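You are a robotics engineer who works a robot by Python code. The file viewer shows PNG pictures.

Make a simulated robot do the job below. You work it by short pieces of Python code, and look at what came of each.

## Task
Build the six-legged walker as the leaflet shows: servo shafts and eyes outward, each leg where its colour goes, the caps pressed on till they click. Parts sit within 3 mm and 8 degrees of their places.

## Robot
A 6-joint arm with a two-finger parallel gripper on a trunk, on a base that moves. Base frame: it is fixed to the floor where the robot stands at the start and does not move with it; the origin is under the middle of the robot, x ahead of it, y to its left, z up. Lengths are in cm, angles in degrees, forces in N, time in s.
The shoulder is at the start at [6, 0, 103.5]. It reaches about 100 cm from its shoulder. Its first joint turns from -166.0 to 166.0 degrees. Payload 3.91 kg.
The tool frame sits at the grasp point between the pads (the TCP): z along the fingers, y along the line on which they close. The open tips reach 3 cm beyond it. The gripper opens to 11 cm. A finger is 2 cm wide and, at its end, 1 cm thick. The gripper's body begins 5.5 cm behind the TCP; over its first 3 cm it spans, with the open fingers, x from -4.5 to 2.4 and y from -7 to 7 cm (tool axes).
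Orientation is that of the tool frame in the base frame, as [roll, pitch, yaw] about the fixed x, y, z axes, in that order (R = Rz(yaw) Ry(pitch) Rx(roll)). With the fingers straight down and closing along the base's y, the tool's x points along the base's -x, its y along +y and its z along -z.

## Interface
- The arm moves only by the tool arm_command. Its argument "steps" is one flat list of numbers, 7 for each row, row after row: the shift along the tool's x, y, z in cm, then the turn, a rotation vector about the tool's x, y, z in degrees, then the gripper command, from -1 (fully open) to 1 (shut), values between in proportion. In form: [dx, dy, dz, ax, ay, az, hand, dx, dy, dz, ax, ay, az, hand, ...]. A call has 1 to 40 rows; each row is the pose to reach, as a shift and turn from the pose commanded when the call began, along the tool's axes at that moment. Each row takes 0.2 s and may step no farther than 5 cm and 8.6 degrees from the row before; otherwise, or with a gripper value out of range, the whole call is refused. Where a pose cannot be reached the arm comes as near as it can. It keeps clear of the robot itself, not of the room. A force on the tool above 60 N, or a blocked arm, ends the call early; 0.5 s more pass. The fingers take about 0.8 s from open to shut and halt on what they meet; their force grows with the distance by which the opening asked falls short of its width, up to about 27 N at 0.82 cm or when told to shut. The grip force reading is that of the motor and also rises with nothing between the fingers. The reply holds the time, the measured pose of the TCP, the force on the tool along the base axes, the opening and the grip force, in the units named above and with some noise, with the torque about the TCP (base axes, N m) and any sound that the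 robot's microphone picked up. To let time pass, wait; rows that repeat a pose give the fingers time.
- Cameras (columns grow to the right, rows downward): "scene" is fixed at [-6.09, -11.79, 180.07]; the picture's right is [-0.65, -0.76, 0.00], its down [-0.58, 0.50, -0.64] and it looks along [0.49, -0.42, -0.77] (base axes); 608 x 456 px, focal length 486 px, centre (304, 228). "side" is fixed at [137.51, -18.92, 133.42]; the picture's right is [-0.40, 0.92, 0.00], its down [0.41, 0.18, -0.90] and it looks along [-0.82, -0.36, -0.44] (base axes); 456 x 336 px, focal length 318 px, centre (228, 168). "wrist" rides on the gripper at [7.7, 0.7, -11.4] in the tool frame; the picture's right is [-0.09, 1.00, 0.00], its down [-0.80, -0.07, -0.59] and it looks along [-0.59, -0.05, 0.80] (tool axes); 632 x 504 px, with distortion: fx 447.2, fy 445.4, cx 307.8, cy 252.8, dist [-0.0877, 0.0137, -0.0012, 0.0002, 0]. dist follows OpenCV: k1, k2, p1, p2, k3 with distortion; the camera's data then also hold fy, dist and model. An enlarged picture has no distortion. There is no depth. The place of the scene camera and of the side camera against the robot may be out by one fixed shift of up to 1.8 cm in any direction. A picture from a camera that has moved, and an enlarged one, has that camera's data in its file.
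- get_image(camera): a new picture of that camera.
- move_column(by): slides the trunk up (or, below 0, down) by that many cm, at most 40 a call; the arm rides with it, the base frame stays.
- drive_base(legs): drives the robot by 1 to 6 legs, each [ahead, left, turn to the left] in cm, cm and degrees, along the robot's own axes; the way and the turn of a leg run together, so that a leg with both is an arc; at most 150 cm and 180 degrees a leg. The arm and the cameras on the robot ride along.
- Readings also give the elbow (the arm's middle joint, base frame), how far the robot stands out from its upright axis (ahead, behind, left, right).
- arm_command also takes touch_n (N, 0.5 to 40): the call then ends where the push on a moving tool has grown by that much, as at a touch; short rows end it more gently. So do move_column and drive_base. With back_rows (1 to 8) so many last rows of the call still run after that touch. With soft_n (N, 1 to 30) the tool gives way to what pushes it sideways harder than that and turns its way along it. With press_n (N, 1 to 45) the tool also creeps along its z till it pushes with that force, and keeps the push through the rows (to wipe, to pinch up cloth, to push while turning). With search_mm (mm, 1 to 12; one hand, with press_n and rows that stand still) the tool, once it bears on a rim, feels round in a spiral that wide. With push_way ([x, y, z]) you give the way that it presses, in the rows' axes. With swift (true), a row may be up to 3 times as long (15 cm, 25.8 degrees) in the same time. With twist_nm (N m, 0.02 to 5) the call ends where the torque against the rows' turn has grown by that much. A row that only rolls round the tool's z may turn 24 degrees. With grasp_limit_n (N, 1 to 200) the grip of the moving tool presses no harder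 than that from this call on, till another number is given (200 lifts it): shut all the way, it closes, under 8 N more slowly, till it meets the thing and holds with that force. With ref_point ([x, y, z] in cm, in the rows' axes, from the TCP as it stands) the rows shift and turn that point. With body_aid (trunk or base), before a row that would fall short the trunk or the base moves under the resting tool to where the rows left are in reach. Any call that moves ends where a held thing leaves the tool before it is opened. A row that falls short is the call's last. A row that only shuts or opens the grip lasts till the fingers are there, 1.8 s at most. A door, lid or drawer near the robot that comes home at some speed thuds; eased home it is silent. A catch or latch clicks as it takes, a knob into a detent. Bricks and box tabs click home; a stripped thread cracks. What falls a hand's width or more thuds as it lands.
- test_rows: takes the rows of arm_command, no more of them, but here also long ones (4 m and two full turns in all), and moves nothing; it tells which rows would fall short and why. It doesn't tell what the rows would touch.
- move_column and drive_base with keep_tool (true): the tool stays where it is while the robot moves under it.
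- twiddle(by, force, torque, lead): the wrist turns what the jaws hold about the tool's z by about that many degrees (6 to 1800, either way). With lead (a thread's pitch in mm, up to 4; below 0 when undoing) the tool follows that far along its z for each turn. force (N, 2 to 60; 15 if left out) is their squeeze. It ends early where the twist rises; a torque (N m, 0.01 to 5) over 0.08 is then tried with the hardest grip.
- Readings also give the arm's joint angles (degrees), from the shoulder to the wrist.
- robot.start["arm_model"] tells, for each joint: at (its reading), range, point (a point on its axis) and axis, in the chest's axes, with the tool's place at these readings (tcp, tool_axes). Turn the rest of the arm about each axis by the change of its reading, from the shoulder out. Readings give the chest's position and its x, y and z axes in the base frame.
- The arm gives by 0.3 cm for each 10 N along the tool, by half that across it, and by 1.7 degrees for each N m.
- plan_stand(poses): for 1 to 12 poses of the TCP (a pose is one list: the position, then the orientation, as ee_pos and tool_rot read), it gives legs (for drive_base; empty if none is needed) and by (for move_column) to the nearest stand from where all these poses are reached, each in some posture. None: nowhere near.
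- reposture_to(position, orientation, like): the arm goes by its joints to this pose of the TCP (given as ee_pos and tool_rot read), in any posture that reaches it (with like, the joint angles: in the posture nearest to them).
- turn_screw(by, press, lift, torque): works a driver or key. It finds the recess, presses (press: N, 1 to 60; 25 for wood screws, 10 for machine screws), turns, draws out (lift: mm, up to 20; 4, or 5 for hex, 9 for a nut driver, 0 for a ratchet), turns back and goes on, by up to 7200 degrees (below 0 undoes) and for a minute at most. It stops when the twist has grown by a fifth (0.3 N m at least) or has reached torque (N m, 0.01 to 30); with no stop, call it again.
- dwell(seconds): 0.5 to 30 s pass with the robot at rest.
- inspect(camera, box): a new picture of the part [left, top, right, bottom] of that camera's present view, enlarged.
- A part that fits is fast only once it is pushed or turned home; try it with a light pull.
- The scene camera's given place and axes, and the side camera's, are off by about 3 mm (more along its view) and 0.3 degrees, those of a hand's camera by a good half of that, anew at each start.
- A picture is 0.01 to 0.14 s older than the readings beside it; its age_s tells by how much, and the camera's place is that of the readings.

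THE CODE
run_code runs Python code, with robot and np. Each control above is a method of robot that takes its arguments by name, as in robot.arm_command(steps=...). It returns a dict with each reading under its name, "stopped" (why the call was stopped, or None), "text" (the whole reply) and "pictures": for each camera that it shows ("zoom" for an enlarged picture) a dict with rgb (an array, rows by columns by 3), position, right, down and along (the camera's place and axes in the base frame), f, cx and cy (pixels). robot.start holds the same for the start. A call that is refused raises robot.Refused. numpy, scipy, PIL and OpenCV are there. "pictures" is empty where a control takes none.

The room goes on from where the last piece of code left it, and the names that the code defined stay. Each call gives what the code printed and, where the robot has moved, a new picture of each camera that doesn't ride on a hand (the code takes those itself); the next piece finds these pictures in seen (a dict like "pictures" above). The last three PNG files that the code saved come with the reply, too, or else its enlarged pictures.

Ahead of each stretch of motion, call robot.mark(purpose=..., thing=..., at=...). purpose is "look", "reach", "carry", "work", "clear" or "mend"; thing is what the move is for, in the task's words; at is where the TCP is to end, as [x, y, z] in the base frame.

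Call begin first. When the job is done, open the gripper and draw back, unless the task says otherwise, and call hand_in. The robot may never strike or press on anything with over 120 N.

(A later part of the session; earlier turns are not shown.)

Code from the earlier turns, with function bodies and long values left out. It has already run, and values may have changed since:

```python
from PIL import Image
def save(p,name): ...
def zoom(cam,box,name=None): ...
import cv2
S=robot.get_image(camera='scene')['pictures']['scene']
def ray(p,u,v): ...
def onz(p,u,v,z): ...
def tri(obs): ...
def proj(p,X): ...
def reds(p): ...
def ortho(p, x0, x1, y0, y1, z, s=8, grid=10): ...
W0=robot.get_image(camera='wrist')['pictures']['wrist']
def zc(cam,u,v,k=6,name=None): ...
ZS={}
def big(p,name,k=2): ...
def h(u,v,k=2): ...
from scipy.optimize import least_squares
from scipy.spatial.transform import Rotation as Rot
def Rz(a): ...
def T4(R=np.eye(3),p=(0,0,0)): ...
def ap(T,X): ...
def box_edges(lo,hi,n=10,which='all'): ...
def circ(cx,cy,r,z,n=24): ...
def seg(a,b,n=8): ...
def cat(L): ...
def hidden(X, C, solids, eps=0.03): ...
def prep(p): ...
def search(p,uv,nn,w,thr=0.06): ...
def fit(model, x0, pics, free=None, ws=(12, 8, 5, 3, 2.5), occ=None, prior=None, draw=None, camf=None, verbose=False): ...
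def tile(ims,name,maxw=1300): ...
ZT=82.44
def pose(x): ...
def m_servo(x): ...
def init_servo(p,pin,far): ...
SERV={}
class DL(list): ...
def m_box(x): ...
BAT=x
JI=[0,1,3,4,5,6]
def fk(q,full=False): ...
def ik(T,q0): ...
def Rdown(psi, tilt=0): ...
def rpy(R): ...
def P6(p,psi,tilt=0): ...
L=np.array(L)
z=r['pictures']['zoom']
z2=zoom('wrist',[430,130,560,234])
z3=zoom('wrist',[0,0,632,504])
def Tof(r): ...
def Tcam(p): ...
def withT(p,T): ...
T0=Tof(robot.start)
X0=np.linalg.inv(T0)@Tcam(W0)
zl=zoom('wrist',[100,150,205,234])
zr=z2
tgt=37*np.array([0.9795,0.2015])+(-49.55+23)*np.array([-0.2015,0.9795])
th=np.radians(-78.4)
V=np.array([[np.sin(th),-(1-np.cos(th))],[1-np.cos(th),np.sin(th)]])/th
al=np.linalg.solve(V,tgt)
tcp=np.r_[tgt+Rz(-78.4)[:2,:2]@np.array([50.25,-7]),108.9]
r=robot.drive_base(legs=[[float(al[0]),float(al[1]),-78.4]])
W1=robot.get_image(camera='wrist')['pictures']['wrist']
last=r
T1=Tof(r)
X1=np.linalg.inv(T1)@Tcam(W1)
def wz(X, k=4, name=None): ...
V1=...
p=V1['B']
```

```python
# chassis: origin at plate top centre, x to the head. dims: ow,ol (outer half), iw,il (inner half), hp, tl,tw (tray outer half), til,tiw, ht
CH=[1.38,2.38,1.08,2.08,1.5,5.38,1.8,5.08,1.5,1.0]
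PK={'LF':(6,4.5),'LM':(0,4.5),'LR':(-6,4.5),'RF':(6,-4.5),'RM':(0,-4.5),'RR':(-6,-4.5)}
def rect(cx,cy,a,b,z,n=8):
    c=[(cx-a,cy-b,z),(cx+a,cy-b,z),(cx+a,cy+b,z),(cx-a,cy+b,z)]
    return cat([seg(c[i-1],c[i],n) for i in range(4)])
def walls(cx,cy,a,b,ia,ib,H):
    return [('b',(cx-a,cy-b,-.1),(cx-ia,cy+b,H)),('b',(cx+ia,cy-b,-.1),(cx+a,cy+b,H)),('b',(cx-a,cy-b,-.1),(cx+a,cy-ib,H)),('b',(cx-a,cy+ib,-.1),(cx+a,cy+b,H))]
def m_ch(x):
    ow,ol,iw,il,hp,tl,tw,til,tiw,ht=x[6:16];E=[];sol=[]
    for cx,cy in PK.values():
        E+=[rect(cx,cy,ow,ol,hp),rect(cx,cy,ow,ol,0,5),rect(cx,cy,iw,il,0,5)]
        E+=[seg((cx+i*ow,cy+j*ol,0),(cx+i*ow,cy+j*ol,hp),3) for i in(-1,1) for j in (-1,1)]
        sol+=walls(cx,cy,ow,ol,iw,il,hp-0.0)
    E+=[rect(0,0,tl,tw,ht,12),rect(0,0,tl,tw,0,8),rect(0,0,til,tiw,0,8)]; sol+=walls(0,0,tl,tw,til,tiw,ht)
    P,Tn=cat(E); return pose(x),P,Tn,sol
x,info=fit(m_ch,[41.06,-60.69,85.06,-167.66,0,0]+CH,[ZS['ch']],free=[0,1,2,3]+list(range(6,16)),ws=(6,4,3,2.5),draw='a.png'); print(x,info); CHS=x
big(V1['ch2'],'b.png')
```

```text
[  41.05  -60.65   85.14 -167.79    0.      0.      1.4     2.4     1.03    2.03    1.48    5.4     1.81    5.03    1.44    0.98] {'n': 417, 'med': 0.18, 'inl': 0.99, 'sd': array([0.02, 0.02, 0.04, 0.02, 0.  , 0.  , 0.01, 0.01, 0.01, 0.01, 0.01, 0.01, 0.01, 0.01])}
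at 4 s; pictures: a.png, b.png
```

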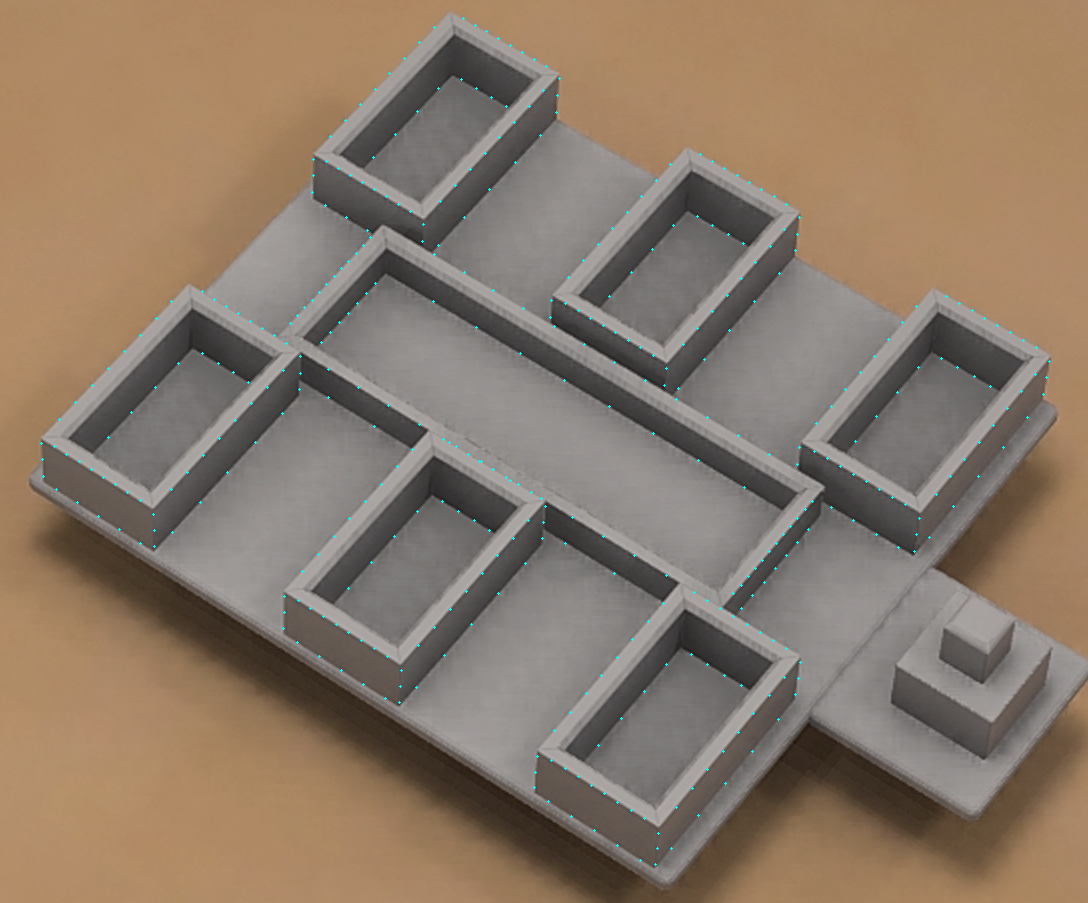

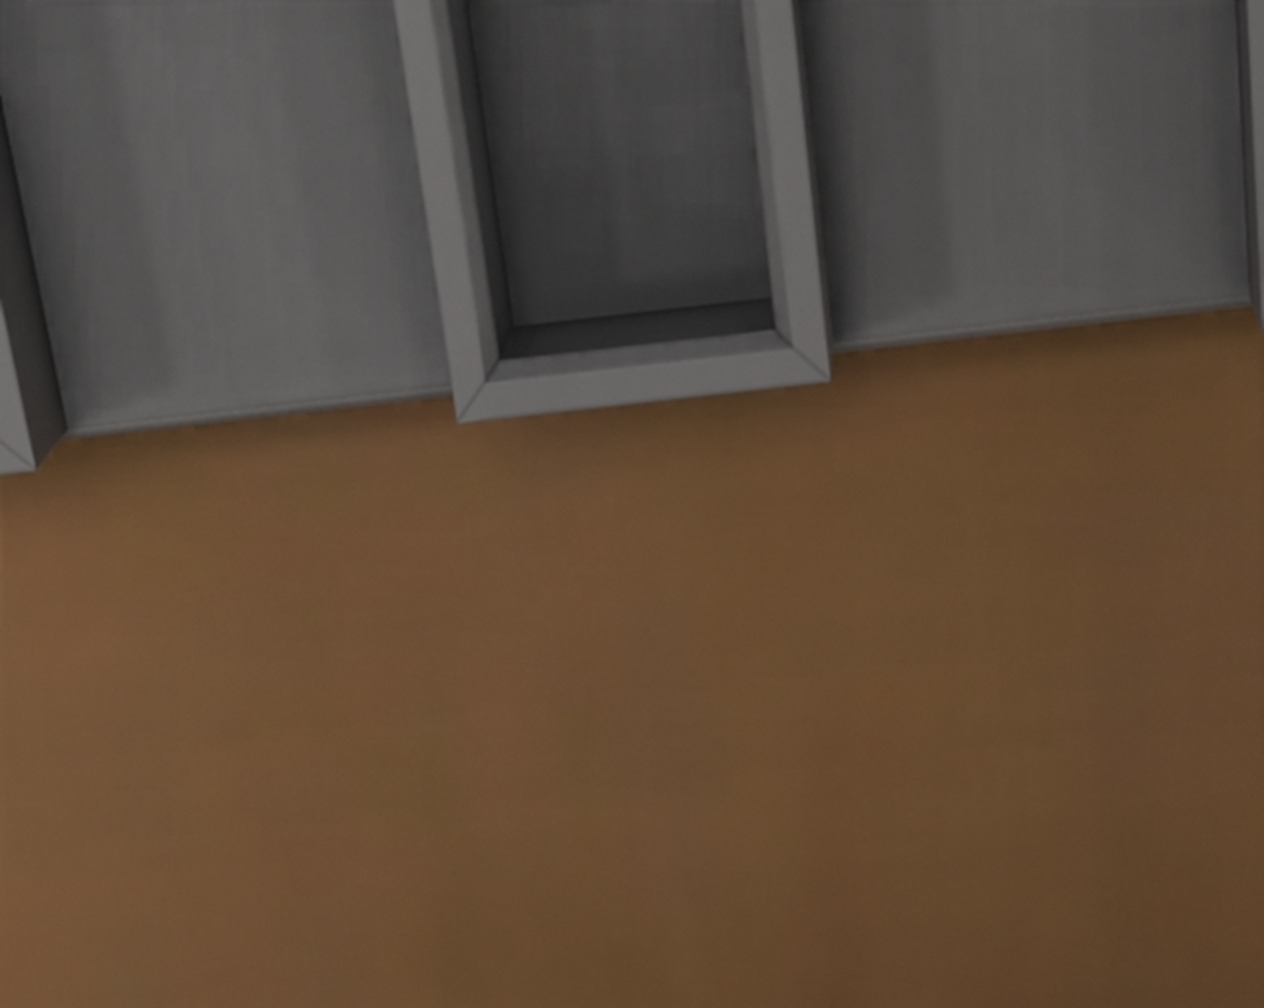

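```python
CH=[1.4,2.4,1.04,2.04,1.5,5.4,1.8,5.04,1.44,1.0]
CHS,info=fit(m_ch,list(CHS[:6])+CH,[ZS['ch']],free=[0,1,2,3],ws=(3,2.5)); print(CHS[:4],info)
pts=[(V1['B'],ap(pose(SERV['B']),[1,0,5.32]),(307,394)),(V1['B'],ap(pose(SERV['B']),[-2,1,0]),(349,101)),(V1['B'],ap(pose(SERV['B']),[-2,-1,0]),(249,126)),
(V1['ch2'],ap(pose(CHS),[1.4,6.9,1.5]),h(457,421)),(V1['ch2'],ap(pose(CHS),[-1.4,6.9,1.5]),h(830,380)),(V1['ch'],ap(pose(CHS),[7.4,6.9,1.5]),(59,139)),(V1['ch'],ap(pose(CHS),[-7.4,6.9,1.5]),(589,81))]
so=least_squares(lambda d:np.concatenate([(proj(p,X+d)[0]-uv)/p['f']*2000 for p,X,uv in pts]),np.zeros(3)); print(so.x,so.fun)
OFF=so.x
def sh(x): x=np.array(x,float).copy(); x[:3]+=OFF; return x
ims=DL()
x,info=fit(m_ch,sh(CHS),[V1['ch1'],V1['ch2'],V1['ch3']],free=[0,1,2,3],draw=ims); print(x[:4],x[:4]-CHS[:4],info); CHW=x
x,info=fit(m_servo,sh(SERV['B']),[V1['B']],free=[0,1,2,3],draw=ims); print(x[:4],x[:4]-SERV['B'][:4],info)
tile(ims,'a.png')
print(sh(BAT))
```

```text
[  41.06  -60.66   85.1  -167.79] {'n': 417, 'med': 0.19, 'inl': 0.99, 'sd': array([0.02, 0.02, 0.03, 0.02])}
[-0.04 -0.97 -0.15] [ 2.42  1.89  0.61 -0.11  0.53  1.12 -0.43 -0.59 -0.4  -1.47 -0.04  2.34 -1.94 -2.52]
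[  41.04  -61.64   84.96 -167.93] [-0.01 -0.98 -0.14 -0.14] {'n': 111, 'med': 0.13, 'inl': 0.94, 'sd': array([0.  , 0.  , 0.01, 0.02])}
[ 36.66 -81.45  82.27 -69.35] [-0.09 -0.95 -0.17 -0.67] {'n': 180, 'med': 0.57, 'inl': 0.77, 'sd': array([0.01, 0.02, 0.04, 0.17])}
[ 32.96 -95.16  82.29 -85.67   0.     0.    10.01   2.76   2.74]
at 4 s; pictures: none, as the robot has not moved
```

```python
XS=[X0,X1]
def Tmean(L):
    return T4(Rot.from_matrix([T[:3,:3] for T in L]).mean().as_matrix(),np.mean([T[:3,3] for T in L],0))
ST=dict(r=last,g=-1.0,W=W1)
def upd(r):
    ST['r']=r; ST['W']=robot.get_image(camera='wrist')['pictures']['wrist']
    XS.append(np.linalg.inv(Tof(r))@Tcam(ST['W']))
def Tnow(): return Tcam(ST['W'])@np.linalg.inv(Tmean(XS))
def gw(w): return float(np.clip(1-2*w/11.0,-1,1))
def psi_of(T): return float(np.degrees(np.arctan2(T[1,0],T[0,0])))
def brief(r):
    print('t',r['time_s'],'pos',r['ee_pos'],'rot',r['tool_rot'],'F',r['ft_force'],'tq',r['torque'],'open',r['opening'],'gf',r['grasp_force'],'J',r['joint angles'],'stop',r['stopped'])
    std={'stopped','text','time_s','ee_pos','tool_rot','ft_force','torque','opening','grasp_force','joint angles','elbow','trunk travel left (down, up)','robot x, y, heading','stands out','chest position','chest axes','pictures'}
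    for k in r:
        if k not in std: print('   ',k,':',r[k])
def rows_of(Ts,gs,T0=None):
    T0=Tnow() if T0 is None else T0; Ti=np.linalg.inv(T0); out=[]
    for T,g in zip(Ts,gs):
        d=Ti@T; out+=list(d[:3,3])+list(Rot.from_matrix(d[:3,:3]).as_rotvec(degrees=True))+[g]
    return [float(v) for v in out]
def rounded(pts,rad):
    pts=[np.array(p,float) for p in pts]; out=[pts[0]]
    for i in range(1,len(pts)-1):
        a,b,c=pts[i-1],pts[i],pts[i+1]; rr=rad[i-1] if hasattr(rad,'__len__') else rad
        la=np.linalg.norm(a-b);lc=np.linalg.norm(c-b)
        ra=min(rr,la*(0.5 if i>1 else 0.6)); rc=min(rr,lc*(0.5 if i<len(pts)-2 else 0.6))
        p0=b+(a-b)/max(la,1e-9)*ra;p1=b+(c-b)/max(lc,1e-9)*rc
        for t in np.linspace(0,1,20): out.append((1-t)**2*p0+2*t*(1-t)*b+t*t*p1)
    out.append(pts[-1]); out=np.array(out); s=np.r_[0,np.cumsum(np.linalg.norm(np.diff(out,axis=0),axis=1)+1e-9)]
    return out,s
def sstep(t): t=np.clip(t,0,1); return t*t*(3-2*t)
def plan(pts,psi1,tilt1=0,g1=None,dpsi=None,rad=5,vmax=4.0,wmax=8.0,s0=0.0,s1=0.0,gs=(0.1,0.8),T0=None,tilt0=0,Rend=None,acc=1.3):
    # path through pts; the turn runs from s0 cm after the start to s1 cm before the end
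    T0=Tnow() if T0 is None else T0; C,s=rounded([T0[:3,3]]+list(pts),rad); Ltot=s[-1]
    p0=psi_of(T0); dp=((psi1-p0+180)%360-180) if dpsi is None else dpsi+((psi1-p0-dpsi+180)%360-180)
    e0=Rot.from_matrix(Rdown(p0,tilt0).T@T0[:3,:3]).as_rotvec()
    e1=np.zeros(3) if Rend is None else Rot.from_matrix(Rdown(p0+dp,tilt1).T@Rend).as_rotvec()
    N=600; ss=np.linspace(0,Ltot,N); lin=np.clip((ss-s0)/max(Ltot-s0-s1,1e-6),0,1); f=0.5*lin+0.5*sstep(lin)
    ang=np.hypot(dp,tilt1-tilt0)+np.degrees(np.linalg.norm(e1-e0))
    ds=np.diff(ss); dsr=np.maximum(ds/vmax,np.diff(f)*ang/wmax)
    v=ds/dsr; vm=0.5*(ss[1:]+ss[:-1]); v=np.minimum(v,np.minimum(np.sqrt(2*acc*vm)+0.15,np.sqrt(2*acc*0.7*(Ltot-vm))+0.1))
    t=np.r_[0,np.cumsum(ds/v)]; n=max(1,int(np.ceil(t[-1]))); sr=np.interp(np.arange(1,n+1)/n*t[-1],t,ss)
    Ts=[];G=[];g0=ST['g'];g1=g0 if g1 is None else g1
    for a in sr:
        ff=np.interp(a,ss,f); P=[np.interp(a,s,C[:,i]) for i in range(3)]
        Ts.append(T4(Rdown(p0+dp*ff,tilt0+(tilt1-tilt0)*ff)@Rot.from_rotvec(e0*(1-ff)+e1*ff).as_matrix(),P))
        G.append(g0+(g1-g0)*float(np.clip((a/Ltot-gs[0])/(gs[1]-gs[0]),0,1)))
    return Ts,G
def Tchest():
    r=ST['r']; A=np.array(r['chest axes']).T; U,_,Vt=np.linalg.svd(A); return T4(U@Vt,r['chest position'])
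def jq(): j=ST['r']['joint angles']; return np.array([j[i] for i in JI],float)
def check(Ts,q0=None):
    q=jq() if q0 is None else q0; Ci=np.linalg.inv(Tchest()); Q=[];E=[]
    for T in Ts: q,e=ik(Ci@T,q); Q.append(q);E.append(e)
    Q=np.array(Q); print('rows',len(Ts),'ik err',round(max(E),2),'q end',Q[-1].round(0),'min',Q.min(0).round(0),'max',Q.max(0).round(0)); return Q,max(E)
def run(Ts,G,hold=0,**kw):
    Ts=list(Ts)+[Ts[-1]]*hold; G=list(G)+[G[-1]]*hold; T0=Tnow()
    while len(Ts):
        n=len(Ts) if len(Ts)<=40 else int(np.ceil(len(Ts)/np.ceil(len(Ts)/40)))
        r=robot.arm_command(steps=rows_of(Ts[:n],G[:n],T0),**kw); ST['g']=G[n-1]; T0=Ts[n-1]; Ts=Ts[n:];G=G[n:]
        if r['stopped']: break
    upd(r); brief(r); return r
def mark(p,t,at): robot.mark(purpose=p,thing=t,at=[round(float(v),2) for v in at])
def go(pts,psi,purpose,thing,hold=0,kw={},**k):
    Ts,G=plan(pts,psi,**k); Q,e=check(Ts)
    if e>0.3: raise Exception('ik')
    mark(purpose,thing,Ts[-1][:3,3]); return run(Ts,G,hold,**kw)
ZW=ZT-0.16
b=sh(BAT)
r=go([(35,-80,103),(b[0],b[1],90.6)],b[3]+180,'reach','battery',g1=gw(5.5),rad=10)
print(Tnow()[:3,3],psi_of(Tnow()))
save(ST['W'],'a.png')
```

```text
rows 12 ik err 0.0 q end [14. 66. 39.  0. 75. -7.] min [ 2. 23. 39. -0. 70. -9.] max [14. 66. 85.  0. 75. -2.]
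t 7.4 pos [33.03, -95.17, 90.66] rot [179.8, 0.1, 94.5] F [0.2, 0.1, -0.1] tq [-0.04, -0.03, -0.04] open 5.51 gf 0.0 J [13.9, 65.6, 0.0, 40.1, 0.1, 74.2, -7.0] stop None
    joints allow a turn about the tool's z of : [180.0, -160.0]
[ 32.98 -95.1   90.6 ] 94.5396296680899
at 7 s; pictures: scene, side, a.png
```

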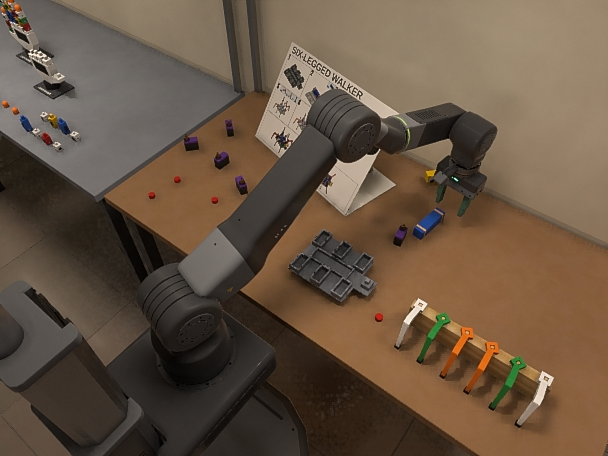

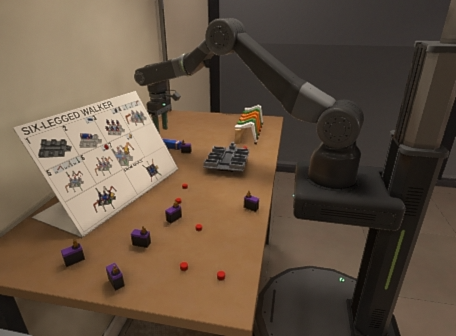

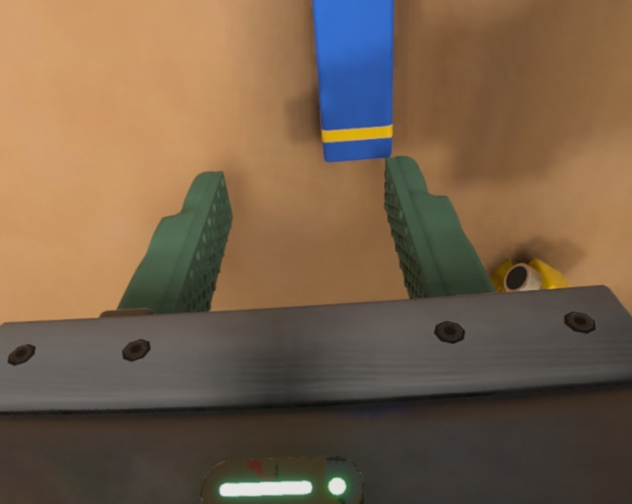

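```python
print(ST['r']['text'])
za=zc('scene',425,222); big(za,'a.png')
S2=robot.get_image(camera='scene')['pictures']['scene']
d=np.abs(S2['rgb'].astype(int)-S['rgb'].astype(int)).sum(2); Image.fromarray(np.clip(d*2,0,255).astype(np.uint8)).resize((1216,912)).save('b.png')
zb=zc('side',172,130,4); big(zb,'c.png')
```

```text
time_s: 7.4
ee_pos: [33.03, -95.17, 90.66]
tool_rot: [179.8, 0.1, 94.5]
ft_force: [0.2, 0.1, -0.1]
torque: [-0.04, -0.03, -0.04]
opening: 5.51
grasp_force: 0.0
joint angles: [13.9, 65.6, 0.0, 40.1, 0.1, 74.2, -7.0]
elbow: [40.99, -61.72, 125.43]
joints allow a turn about the tool's z of: [180.0, -160.0]
trunk travel left (down, up): [-45.0, 9.0]
robot x, y, heading: [41.52, -19.16, -78.6]
stands out: [79.1, 28.0, 28.0, 29.2]
chest position: [41.34, -19.17, 103.58]
chest axes: [[0.1989, -0.98, -0.002], [0.98, 0.1989, 0.0007], [-0.0003, -0.0021, 1.0]]
at 7 s; pictures: a.png, b.png, c.png
```

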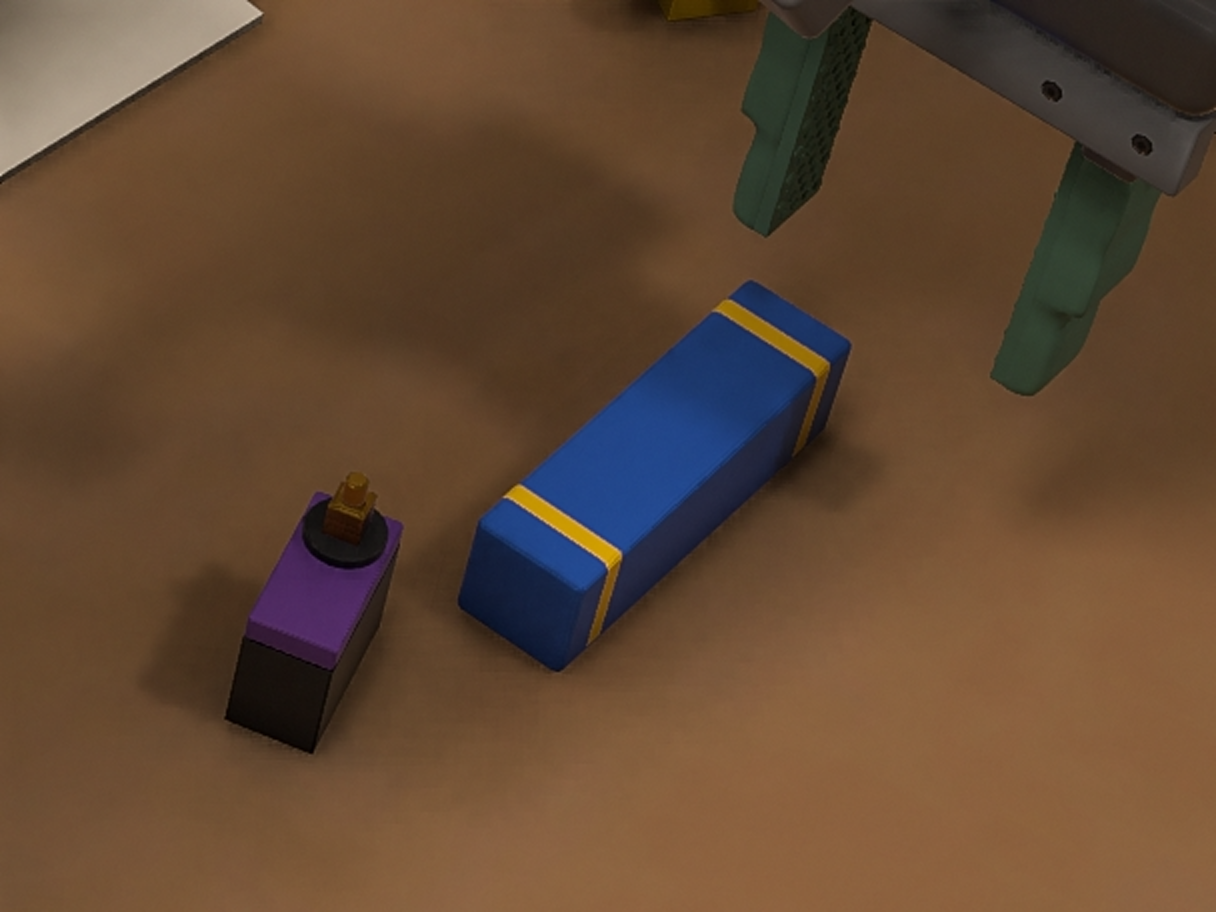

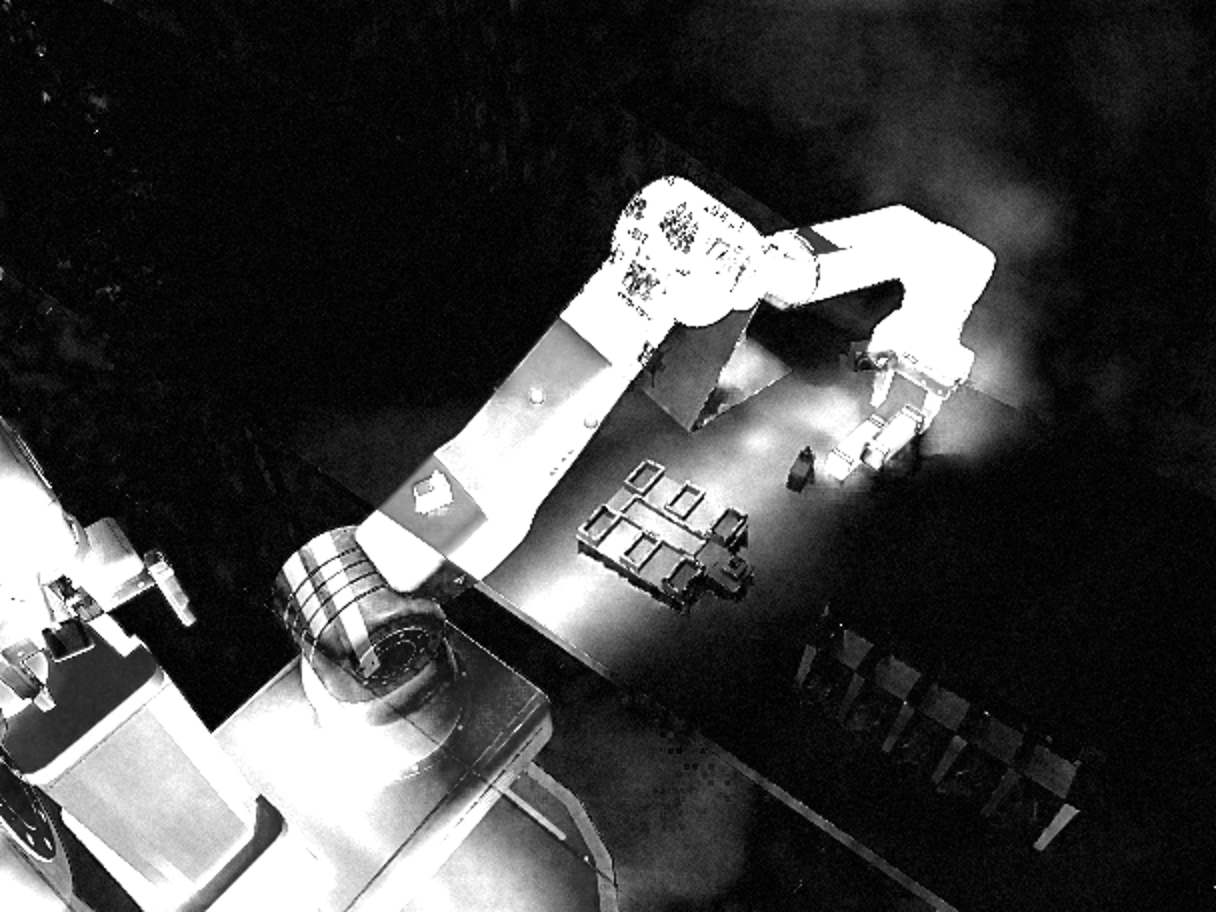

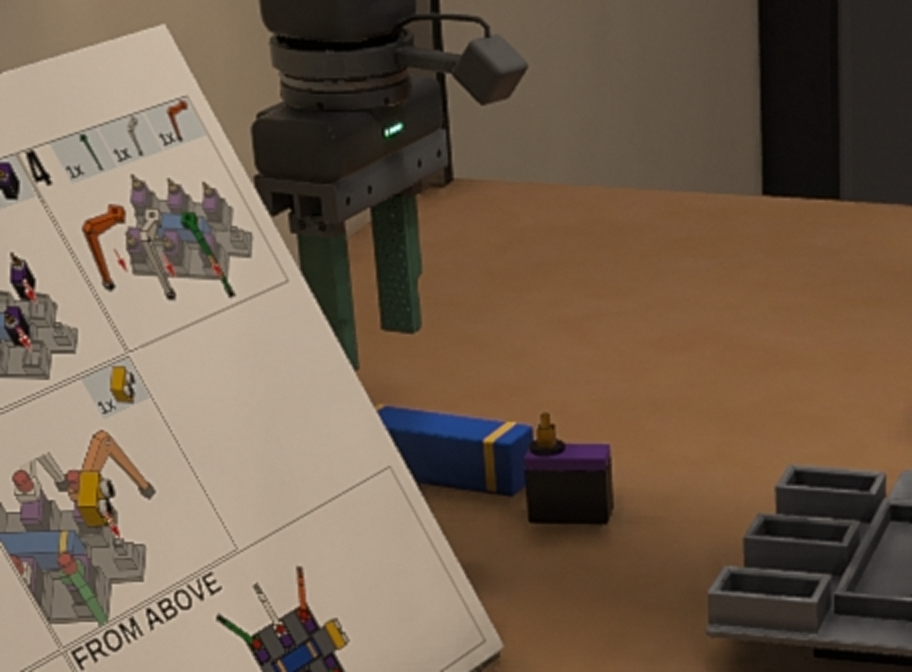

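```python
c=np.mean([onz(za,*h(*a),ZT+2.75) for a in [(482,520),(587,590),(852,345),(750,280)]],0)
x=BAT.copy();x[:2]=c[:2]
BAT2,info=fit(m_box,x,[za],free=[0,1,3]); print(BAT2[:4],BAT2[:4]-BAT[:4],info)
pb=zoom('wrist',[250,0,470,175]); V2=dict(bat=pb)
ims=DL()
x,info=fit(m_box,sh(BAT2),[pb],free=[0,1,3],draw=ims); print(x[:4],x[:4]-BAT2[:4],info); BATW=x
tile(ims,'a.png')
f2l=zc('wrist',215,200,6); f2r=zc('wrist',400,185,6); tile([f2l['rgb'],f2r['rgb']],'b.png')
for X in XS: print(X[:3,3],Rot.from_matrix(Tmean(XS)[:3,:3].T@X[:3,:3]).as_rotvec(degrees=True))
```

```text
[ 34.88 -89.5   82.44 -85.01] [1.88 4.69 0.   0.66] {'n': 124, 'med': 0.13, 'inl': 0.94, 'sd': array([0.01, 0.01, 0.07])}
[ 34.67 -90.29  82.29 -85.57] [-0.21 -0.79 -0.15 -0.57] {'n': 50, 'med': 0.23, 'inl': 0.82, 'sd': array([0.  , 0.  , 0.06])}
[  7.59   0.67 -11.56] [ 0.02  0.01 -0.09]
[  7.67   0.78 -11.55] [-0.06  0.01  0.16]
[  7.73   0.66 -11.47] [ 0.04 -0.03 -0.07]
at 7 s; pictures: a.png, b.png
```

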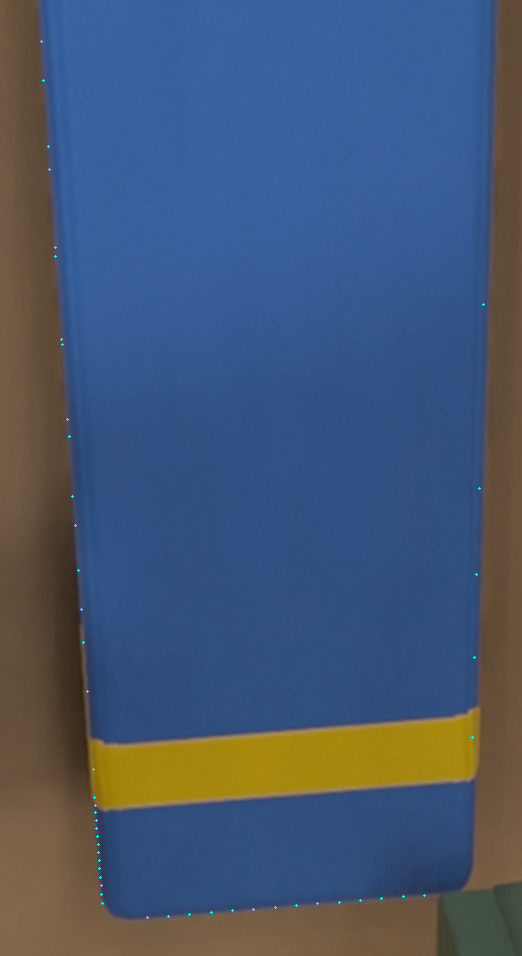

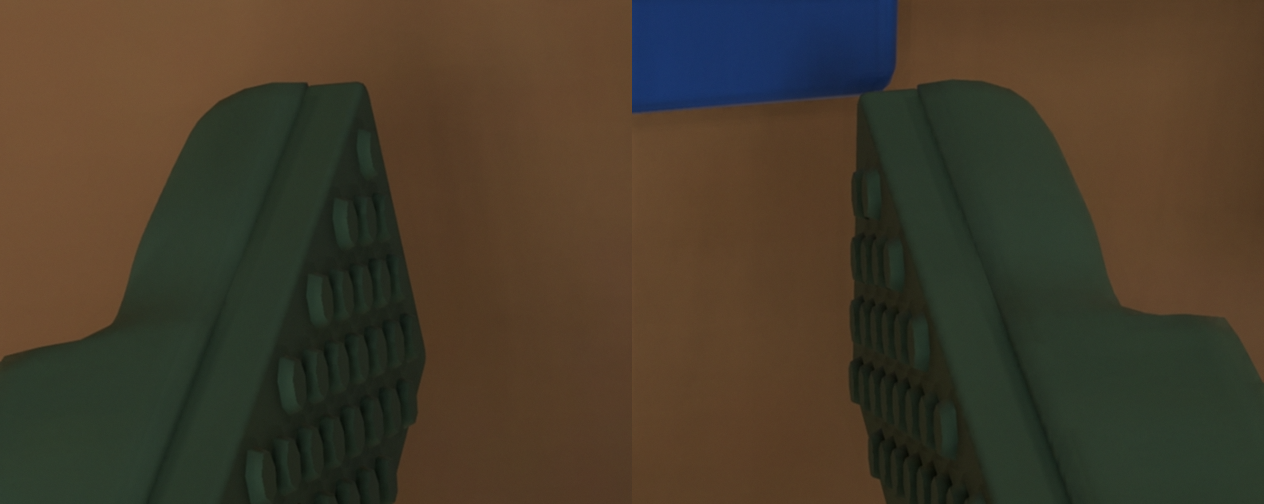

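```python
Xb=Tmean(XS)
def shifted(p,dy):
    T=Xb.copy();T[1,3]+=dy;return withT(p,T)
for nm,a,b_,s in [('L+',(zl,290,172),(f2l,365,83),-1),('L-',(zl,377,440),(f2l,426,355),-1),('R+',(zr,171,118),(f2r,230,94),1),('Lseam',(zl,234,172),(f2l,307,83),-1),('Rseam',(zr,217,112),(f2r,286,86),1)]:
    print(nm,tri([(shifted(a[0],-s*10.98/2),a[1],a[2]),(shifted(b_[0],-s*5.51/2),b_[1],b_[2])]))
```

```text
L+ (array([ 1.03, -0.1 ,  2.64]), [0.0, 0.0])
L- (array([-0.82, -0.08,  2.53]), [0.01, 0.01])
R+ (array([1.03, 0.04, 2.61]), [0.0, 0.0])
Lseam (array([ 1.06, -0.45,  2.66]), [0.0, 0.0])
Rseam (array([1.07, 0.35, 2.57]), [0.0, 0.0])
at 7 s; pictures: none, as the robot has not moved
```

```python
FC=np.array([0.1,-0.03,2.6])   # middle of the finger tips in the tool frame
def tcp_for(tip,psi,tilt=0): return np.array(tip,float)-Rdown(psi,tilt)@FC
psi=94.6; g=tcp_for((34.7,-90.33,ZW+2.75-0.87),psi)
r=go([(g[0],g[1],90.3),g],psi,'mend','battery',rad=2.5,s1=2,g1=gw(4.6),gs=(0.6,1.0),vmax=2.5)
print(Tnow()[:3,3],g)
pb=zoom('wrist',[180,0,440,300]); V3=dict(bat=pb)
x,info=fit(m_box,BATW,[pb],free=[0,1,3],draw='b.png',occ=[('T',Tnow(),[('b',(-1,2.2,-6),(1.2,4,2.7)),('b',(-1,-4,-6),(1.2,-2.2,2.7)),('b',(-4.5,-7,-9),(2.5,7,-5.3))])]); print(x[:4],info)
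save(ST['W'],'a.png')
```

```text
rows 5 ik err 0.0 q end [13. 62. 55. -0. 63. -6.] min [13. 61. 43. -0. 63. -7.] max [14. 64. 55.  0. 73. -6.]
t 9.0 pos [34.7, -90.42, 86.87] rot [-180.0, -0.1, 94.5] F [1.0, 0.0, -0.8] tq [-0.01, 0.01, 0.0] open 4.59 gf 0.0 J [12.5, 61.9, 0.0, 54.8, -0.1, 63.3, -5.5] stop None
    joints allow a turn about the tool's z of : [170.0, -160.0]
[ 34.67 -90.27  86.81] [ 34.74 -90.43  86.76]
[ 34.64 -90.21  82.29 -85.46] {'n': 73, 'med': 0.27, 'inl': 0.92, 'sd': array([0.01, 0.  , 0.08])}
at 9 s; pictures: scene, side, b.png, a.png
```

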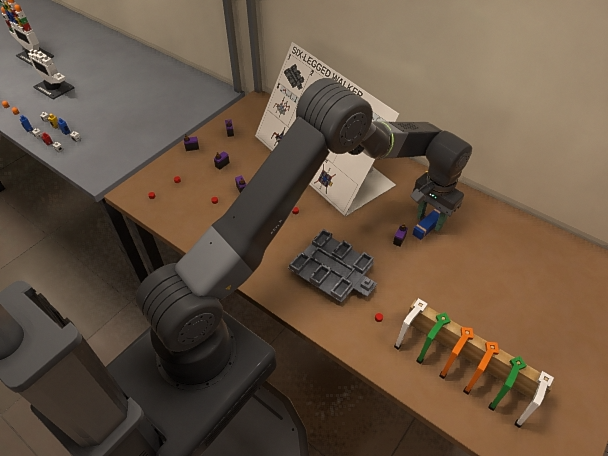

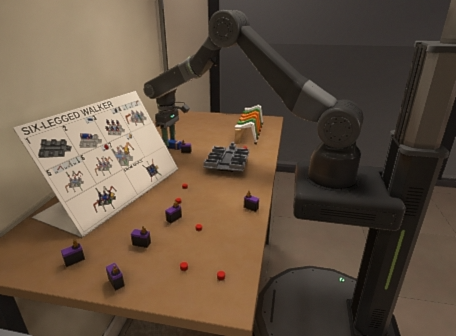

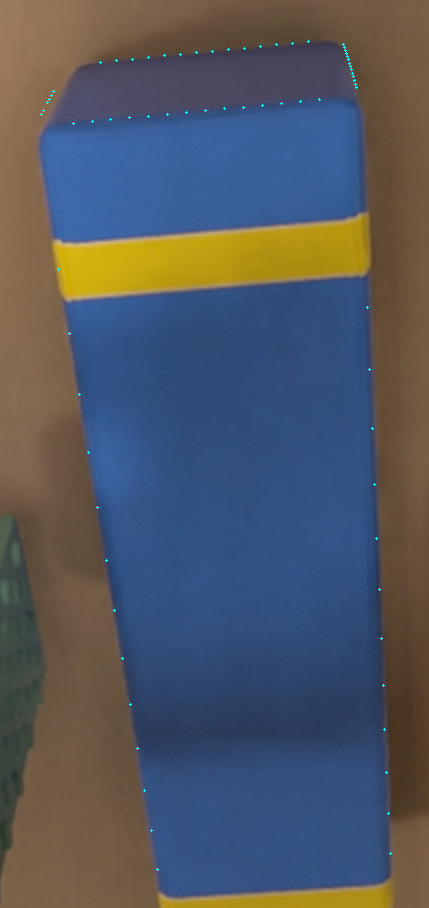

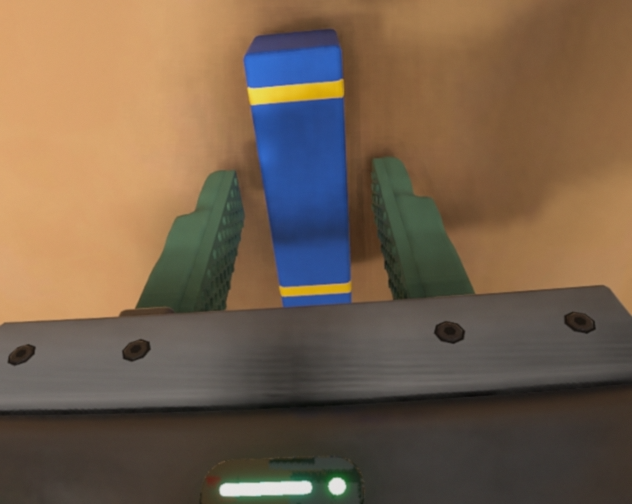

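```python
def upd(r,Tpred=None):
    ST['r']=r; ST['W']=robot.get_image(camera='wrist')['pictures']['wrist']
    XS.append(np.linalg.inv(Tof(r))@Tcam(ST['W']))
    L=[Tof(r),Tcam(ST['W'])@np.linalg.inv(Tmean(XS))]
    if Tpred is not None:
        m=Tmean(L); d=np.linalg.inv(Tpred)@m
        ST['dev']=np.r_[m[:3,3]-Tpred[:3,3],Rot.from_matrix(d[:3,:3]).as_rotvec(degrees=True)]
        if np.linalg.norm(d[:3,3])<0.22 and np.linalg.norm(ST['dev'][3:])<0.6: L+=[Tpred,Tpred]
    ST['T']=Tmean(L)
def Tnow(): return ST['T'].copy()
ST['T']=Tmean([Tof(ST['r']),Tcam(ST['W'])@np.linalg.inv(Tmean(XS)),T4(Rdown(psi),g)])
def run(Ts,G,hold=0,**kw):
    Ts=list(Ts)+[Ts[-1]]*hold; G=list(G)+[G[-1]]*hold; T0=Tnow()
    while len(Ts):
        n=len(Ts) if len(Ts)<=40 else int(np.ceil(len(Ts)/np.ceil(len(Ts)/40)))
        r=robot.arm_command(steps=rows_of(Ts[:n],G[:n],T0),**kw); ST['g']=G[n-1]; T0=Ts[n-1]; Ts=Ts[n:];G=G[n:]
        if r['stopped']: break
    free_=not r['stopped'] and not any(k in kw for k in('press_n','soft_n'))
    upd(r,T0 if free_ else None); brief(r)
    if free_: print('    dev',ST['dev'])
    return r
XF=Tmean(XS)  # fixed hand-eye used for in-hand measures
def W(p):
    # wrist picture re-expressed with the fused tool pose
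    q=withT(p,Tnow()@XF); return q
def hand_occ(T=None,op=None):
    T=Tnow() if T is None else T; o=(ST['r']['opening'] if op is None else op)/2
    return [('T',T,[('b',(-1.0,o-0.1,-6),(1.2,o+1.2,2.75)),('b',(-1.0,-o-1.2,-6),(1.2,-o+0.06,2.75)),('b',(-1.0,o,-6),(1.2,o+1.9,0.9)),('b',(-1.0,-o-1.9,-6),(1.2,-o,0.9)),('b',(-4.5,-7.2,-9),(2.5,7.2,-5.3))])]
def wbox(X,m=15):
    uv=proj(W(ST['W']),X); lo=np.maximum(uv.min(0)-m,0); hi=np.minimum(uv.max(0)+m,[632,330])
    p=W(zoom('wrist',[int(lo[0]),int(lo[1]),int(hi[0]),int(hi[1])])); p['occ']=hand_occ(); p['Ttool']=Tnow(); return p
def grip(g,thing,purpose='reach',**kw):
    mark(purpose,thing,Tnow()[:3,3]); return run([Tnow()],[g],**kw)
def m_bat(x):
    L,Wd,H,b0,b1=x[6:11]; b=((-L/2,-Wd/2,0),(L/2,Wd/2,H)); E=[seg((-5,s*Wd/2,H-0.03),(5,s*Wd/2,H-0.03),30) for s in(-1,1)]
    E+=[seg((s*L/2,-Wd/2,0.03),(s*L/2,Wd/2,0.03),12) for s in(-1,1)]
    E+=[seg((s*c,-Wd/2,H+0.02),(s*c,Wd/2,H+0.02),12) for s in(-1,1) for c in (b0,b1)]
    P,Tn=cat(E); return pose(x),P,Tn,[('b',(-L/2,-Wd/2,0),(L/2,Wd/2,H-0.04))]
r=grip(1.0,'battery')
pb=wbox(ap(pose(BATW),[[5,1.4,2.8],[-5,-1.4,0],[-5,1.4,0],[5,-1.4,2.8]]))
x,info=fit(m_bat,list(x[:6])+[10,2.8,2.8,3.55,4.05],[za0:=withT(za,T4(Tcam(za)[:3,:3],za['position']+OFF))],free=[0,1,3,9,10],draw='a.png');print(x,info)
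x,info=fit(m_bat,x,[pb],free=[0,1,2,3],draw='b.png');print(x,info); BATG=x
H_bat=np.linalg.inv(Tnow())@pose(x); print(H_bat)
```

```text
t 10.0 pos [34.71, -90.43, 86.89] rot [-180.0, -0.2, 94.5] F [0.9, -0.5, 0.0] tq [-0.03, 0.01, 0.01] open 2.74 gf 26.9 J [12.5, 62.0, 0.0, 54.7, 0.0, 63.5, -5.6] stop None
    mean force : [-0.04, -0.08, -0.05]
    joints allow a turn about the tool's z of : [170.0, -160.0]
    dev [-0.   -0.    0.06 -0.02  0.14  0.02]
[ 34.83 -90.26  82.29 -85.81   0.     0.    10.     2.8    2.8    3.81   3.81] {'n': 119, 'med': 0.21, 'inl': 0.88, 'sd': array([0.01, 0.01, 0.17, 0.01, 0.01])}
[ 34.63 -90.27  82.21 -85.66   0.     0.    10.     2.8    2.8    3.81   3.81] {'n': 61, 'med': 0.18, 'inl': 1.0, 'sd': array([0.  , 0.01, 0.03, 0.08])}
[[-1.   -0.    0.    0.09]
 [-0.    1.    0.   -0.07]
 [-0.    0.   -1.    4.63]
 [ 0.    0.    0.    1.  ]]
at 10 s; pictures: scene, side, a.png, b.png
```

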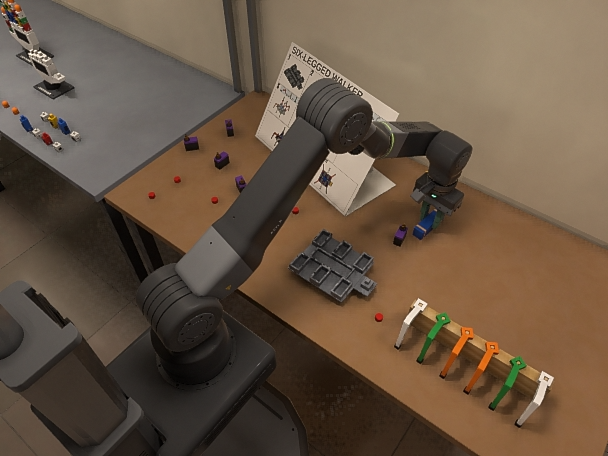

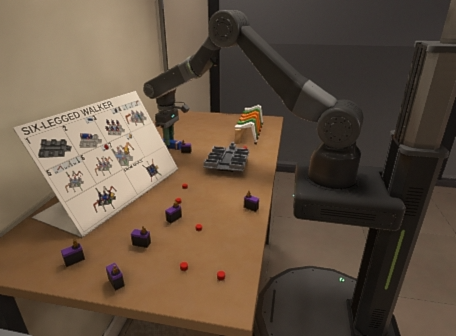

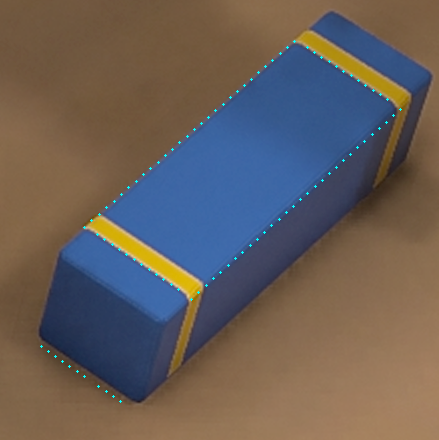

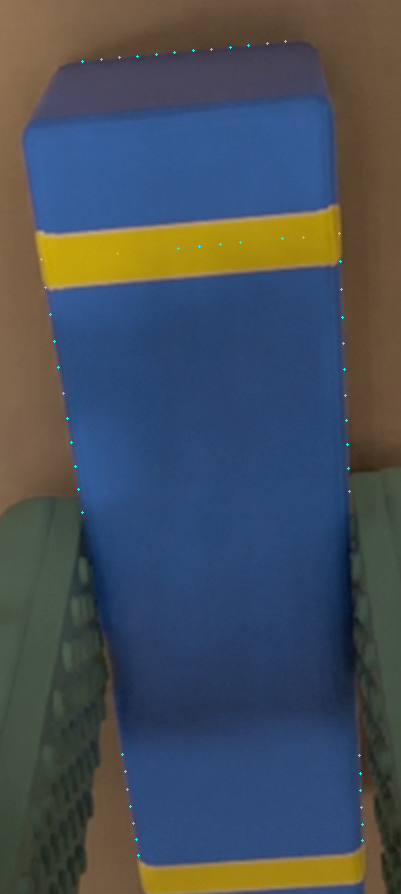

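```python
x=BATG.copy(); x[9:11]=[3.55,4.05]
x,info=fit(m_bat,x,[pb],free=[0,1,2,3,9,10],ws=(8,5,3,2.5));print(x,info); BATG=x
H_bat=np.linalg.inv(Tnow())@pose(x); print(H_bat[:3,3])
Tb=pose(CHW)@T4(np.eye(3),(0,0,2.1))      # battery x axis: -85.6 -> -167.9
Tt=Tb@np.linalg.inv(H_bat); print(Tt[:3,3],psi_of(Tt))
p0=Tnow()[:3,3]; pt=Tt[:3,3]
r=go([(p0[0],p0[1],95.5),(pt[0],pt[1],95.5),pt],psi_of(Tt),'carry','battery',rad=[4,4],s0=5,s1=2,vmax=3.5)
save(ST['W'],'a.png')
```

```text
[ 34.63 -90.27  82.21 -85.68   0.     0.    10.     2.8    2.8    3.53   4.03] {'n': 71, 'med': 0.08, 'inl': 1.0, 'sd': array([0.  , 0.01, 0.04, 0.08, 0.01, 0.01])}
[ 0.09 -0.07  4.63]
[ 40.95 -61.73  91.69] 12.295130850622344
rows 16 ik err 0.0 q end [  4.  30. 111.  -0.  39.  85.] min [ 4. 27. 54. -0. 39. -6.] max [ 13.  61. 111.   0.  70.  85.]
t 13.7 pos [41.01, -61.8, 91.6] rot [-179.9, 0.0, 12.2] F [-1.0, -0.1, -1.4] tq [0.01, -0.01, 0.0] open 2.74 gf 27.7 J [3.5, 30.3, 0.0, 110.4, 0.0, 39.4, 85.7] stop None
    joints allow a turn about the tool's z of : [80.0, -260.0]
    dev [ 0.1  -0.04 -0.1   0.14  0.03  0.05]
at 14 s; pictures: scene, side, a.png
```

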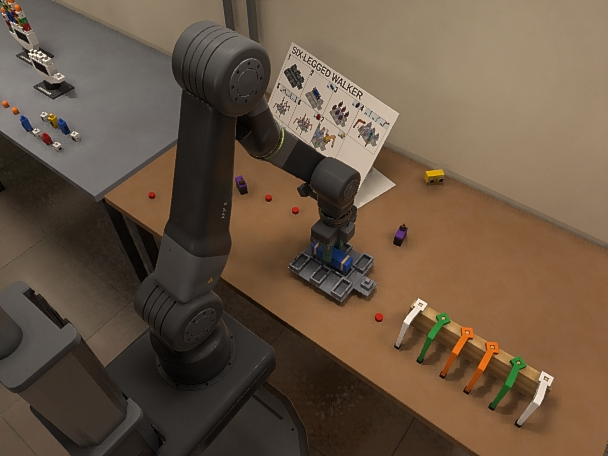

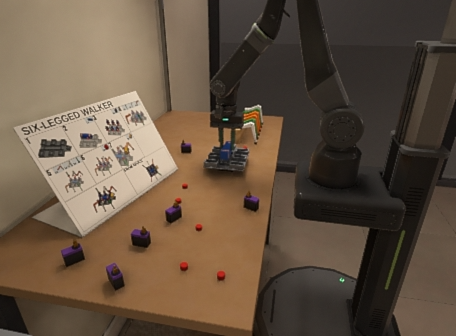

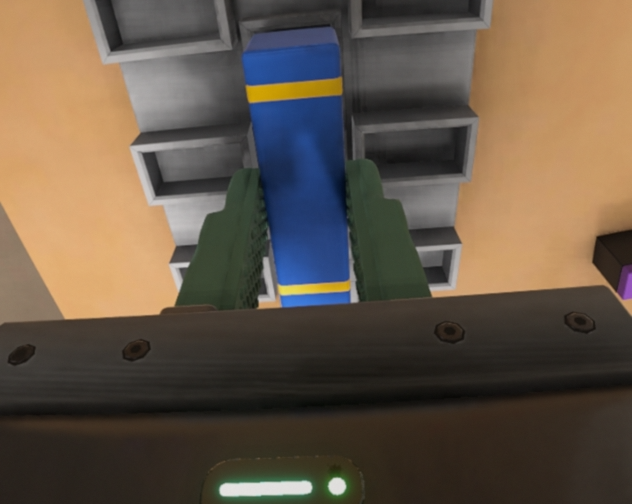

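```python
def wb(box,occ=[]):
    p=W(zoom('wrist',[int(v) for v in box])); p['occ']=hand_occ()+occ; p['Ttool']=Tnow(); return p
def x_of(T,dims=[]):
    e=Rot.from_matrix(T[:3,:3]).as_euler('xyz',degrees=True); return np.array(list(T[:3,3])+[e[2],e[0],e[1]]+list(dims))
occb=[('T',Tnow()@H_bat,[('b',(-5.1,-1.5,-.1),(5.1,1.5,2.9))])]
PC=[wb(b,occb) for b in ([80,0,290,167],[290,0,500,167],[110,140,320,307],[300,140,510,307])]
ims=DL()
x,info=fit(m_ch,CHW,PC,free=range(6),ws=(20,12,8,5,3,2.5),draw=ims); print(x[:6],info); CH4=x
x2,info=fit(m_ch,x,PC,free=range(16),ws=(3,2.5)); print(x2,info)
pb=wb([230,10,370,320])
xb,info=fit(m_bat,x_of(Tnow()@H_bat,BATG[6:]),[pb],free=[0,1,2,3],ws=(8,5,3,2.5)); print(xb[:6],info)
print('bat in chassis',x_of(np.linalg.inv(pose(CH4))@pose(xb)))
print('H',x_of(np.linalg.inv(Tnow())@pose(xb)),x_of(H_bat))
tile([cv2.resize(i,None,fx=.6,fy=.6,interpolation=cv2.INTER_AREA) for i in ims],'a.png')
zs=zc('scene',333,262); zd=zc('side',228,152); tile([zs['rgb'],zd['rgb']],'b.png')
```

```text
[  40.93  -61.6    84.98 -167.84    0.06   -0.06] {'n': 216, 'med': 0.32, 'inl': 0.96, 'sd': array([0.  , 0.  , 0.  , 0.02, 0.05, 0.05])}
[  40.94  -61.6    85.   -167.86    0.05   -0.01    1.4     2.4   -32.13    2.03    1.49    5.39  -96.77    5.04    1.44    0.97] {'n': 127, 'med': 0.18, 'inl': 0.97}
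[  41.09  -61.65   87.05 -167.88   -0.08   -0.13] {'n': 71, 'med': 0.17, 'inl': 0.94, 'sd': array([0.01, 0.01, 0.03, 0.1 ])}
bat in chassis [-0.14  0.09  2.07 -0.04 -0.15 -0.08]
H [   0.11   -0.07    4.6  -179.84  179.99    0.15] [   0.09   -0.07    4.63 -179.78  179.99    0.15]
at 14 s; pictures: a.png, b.png
```

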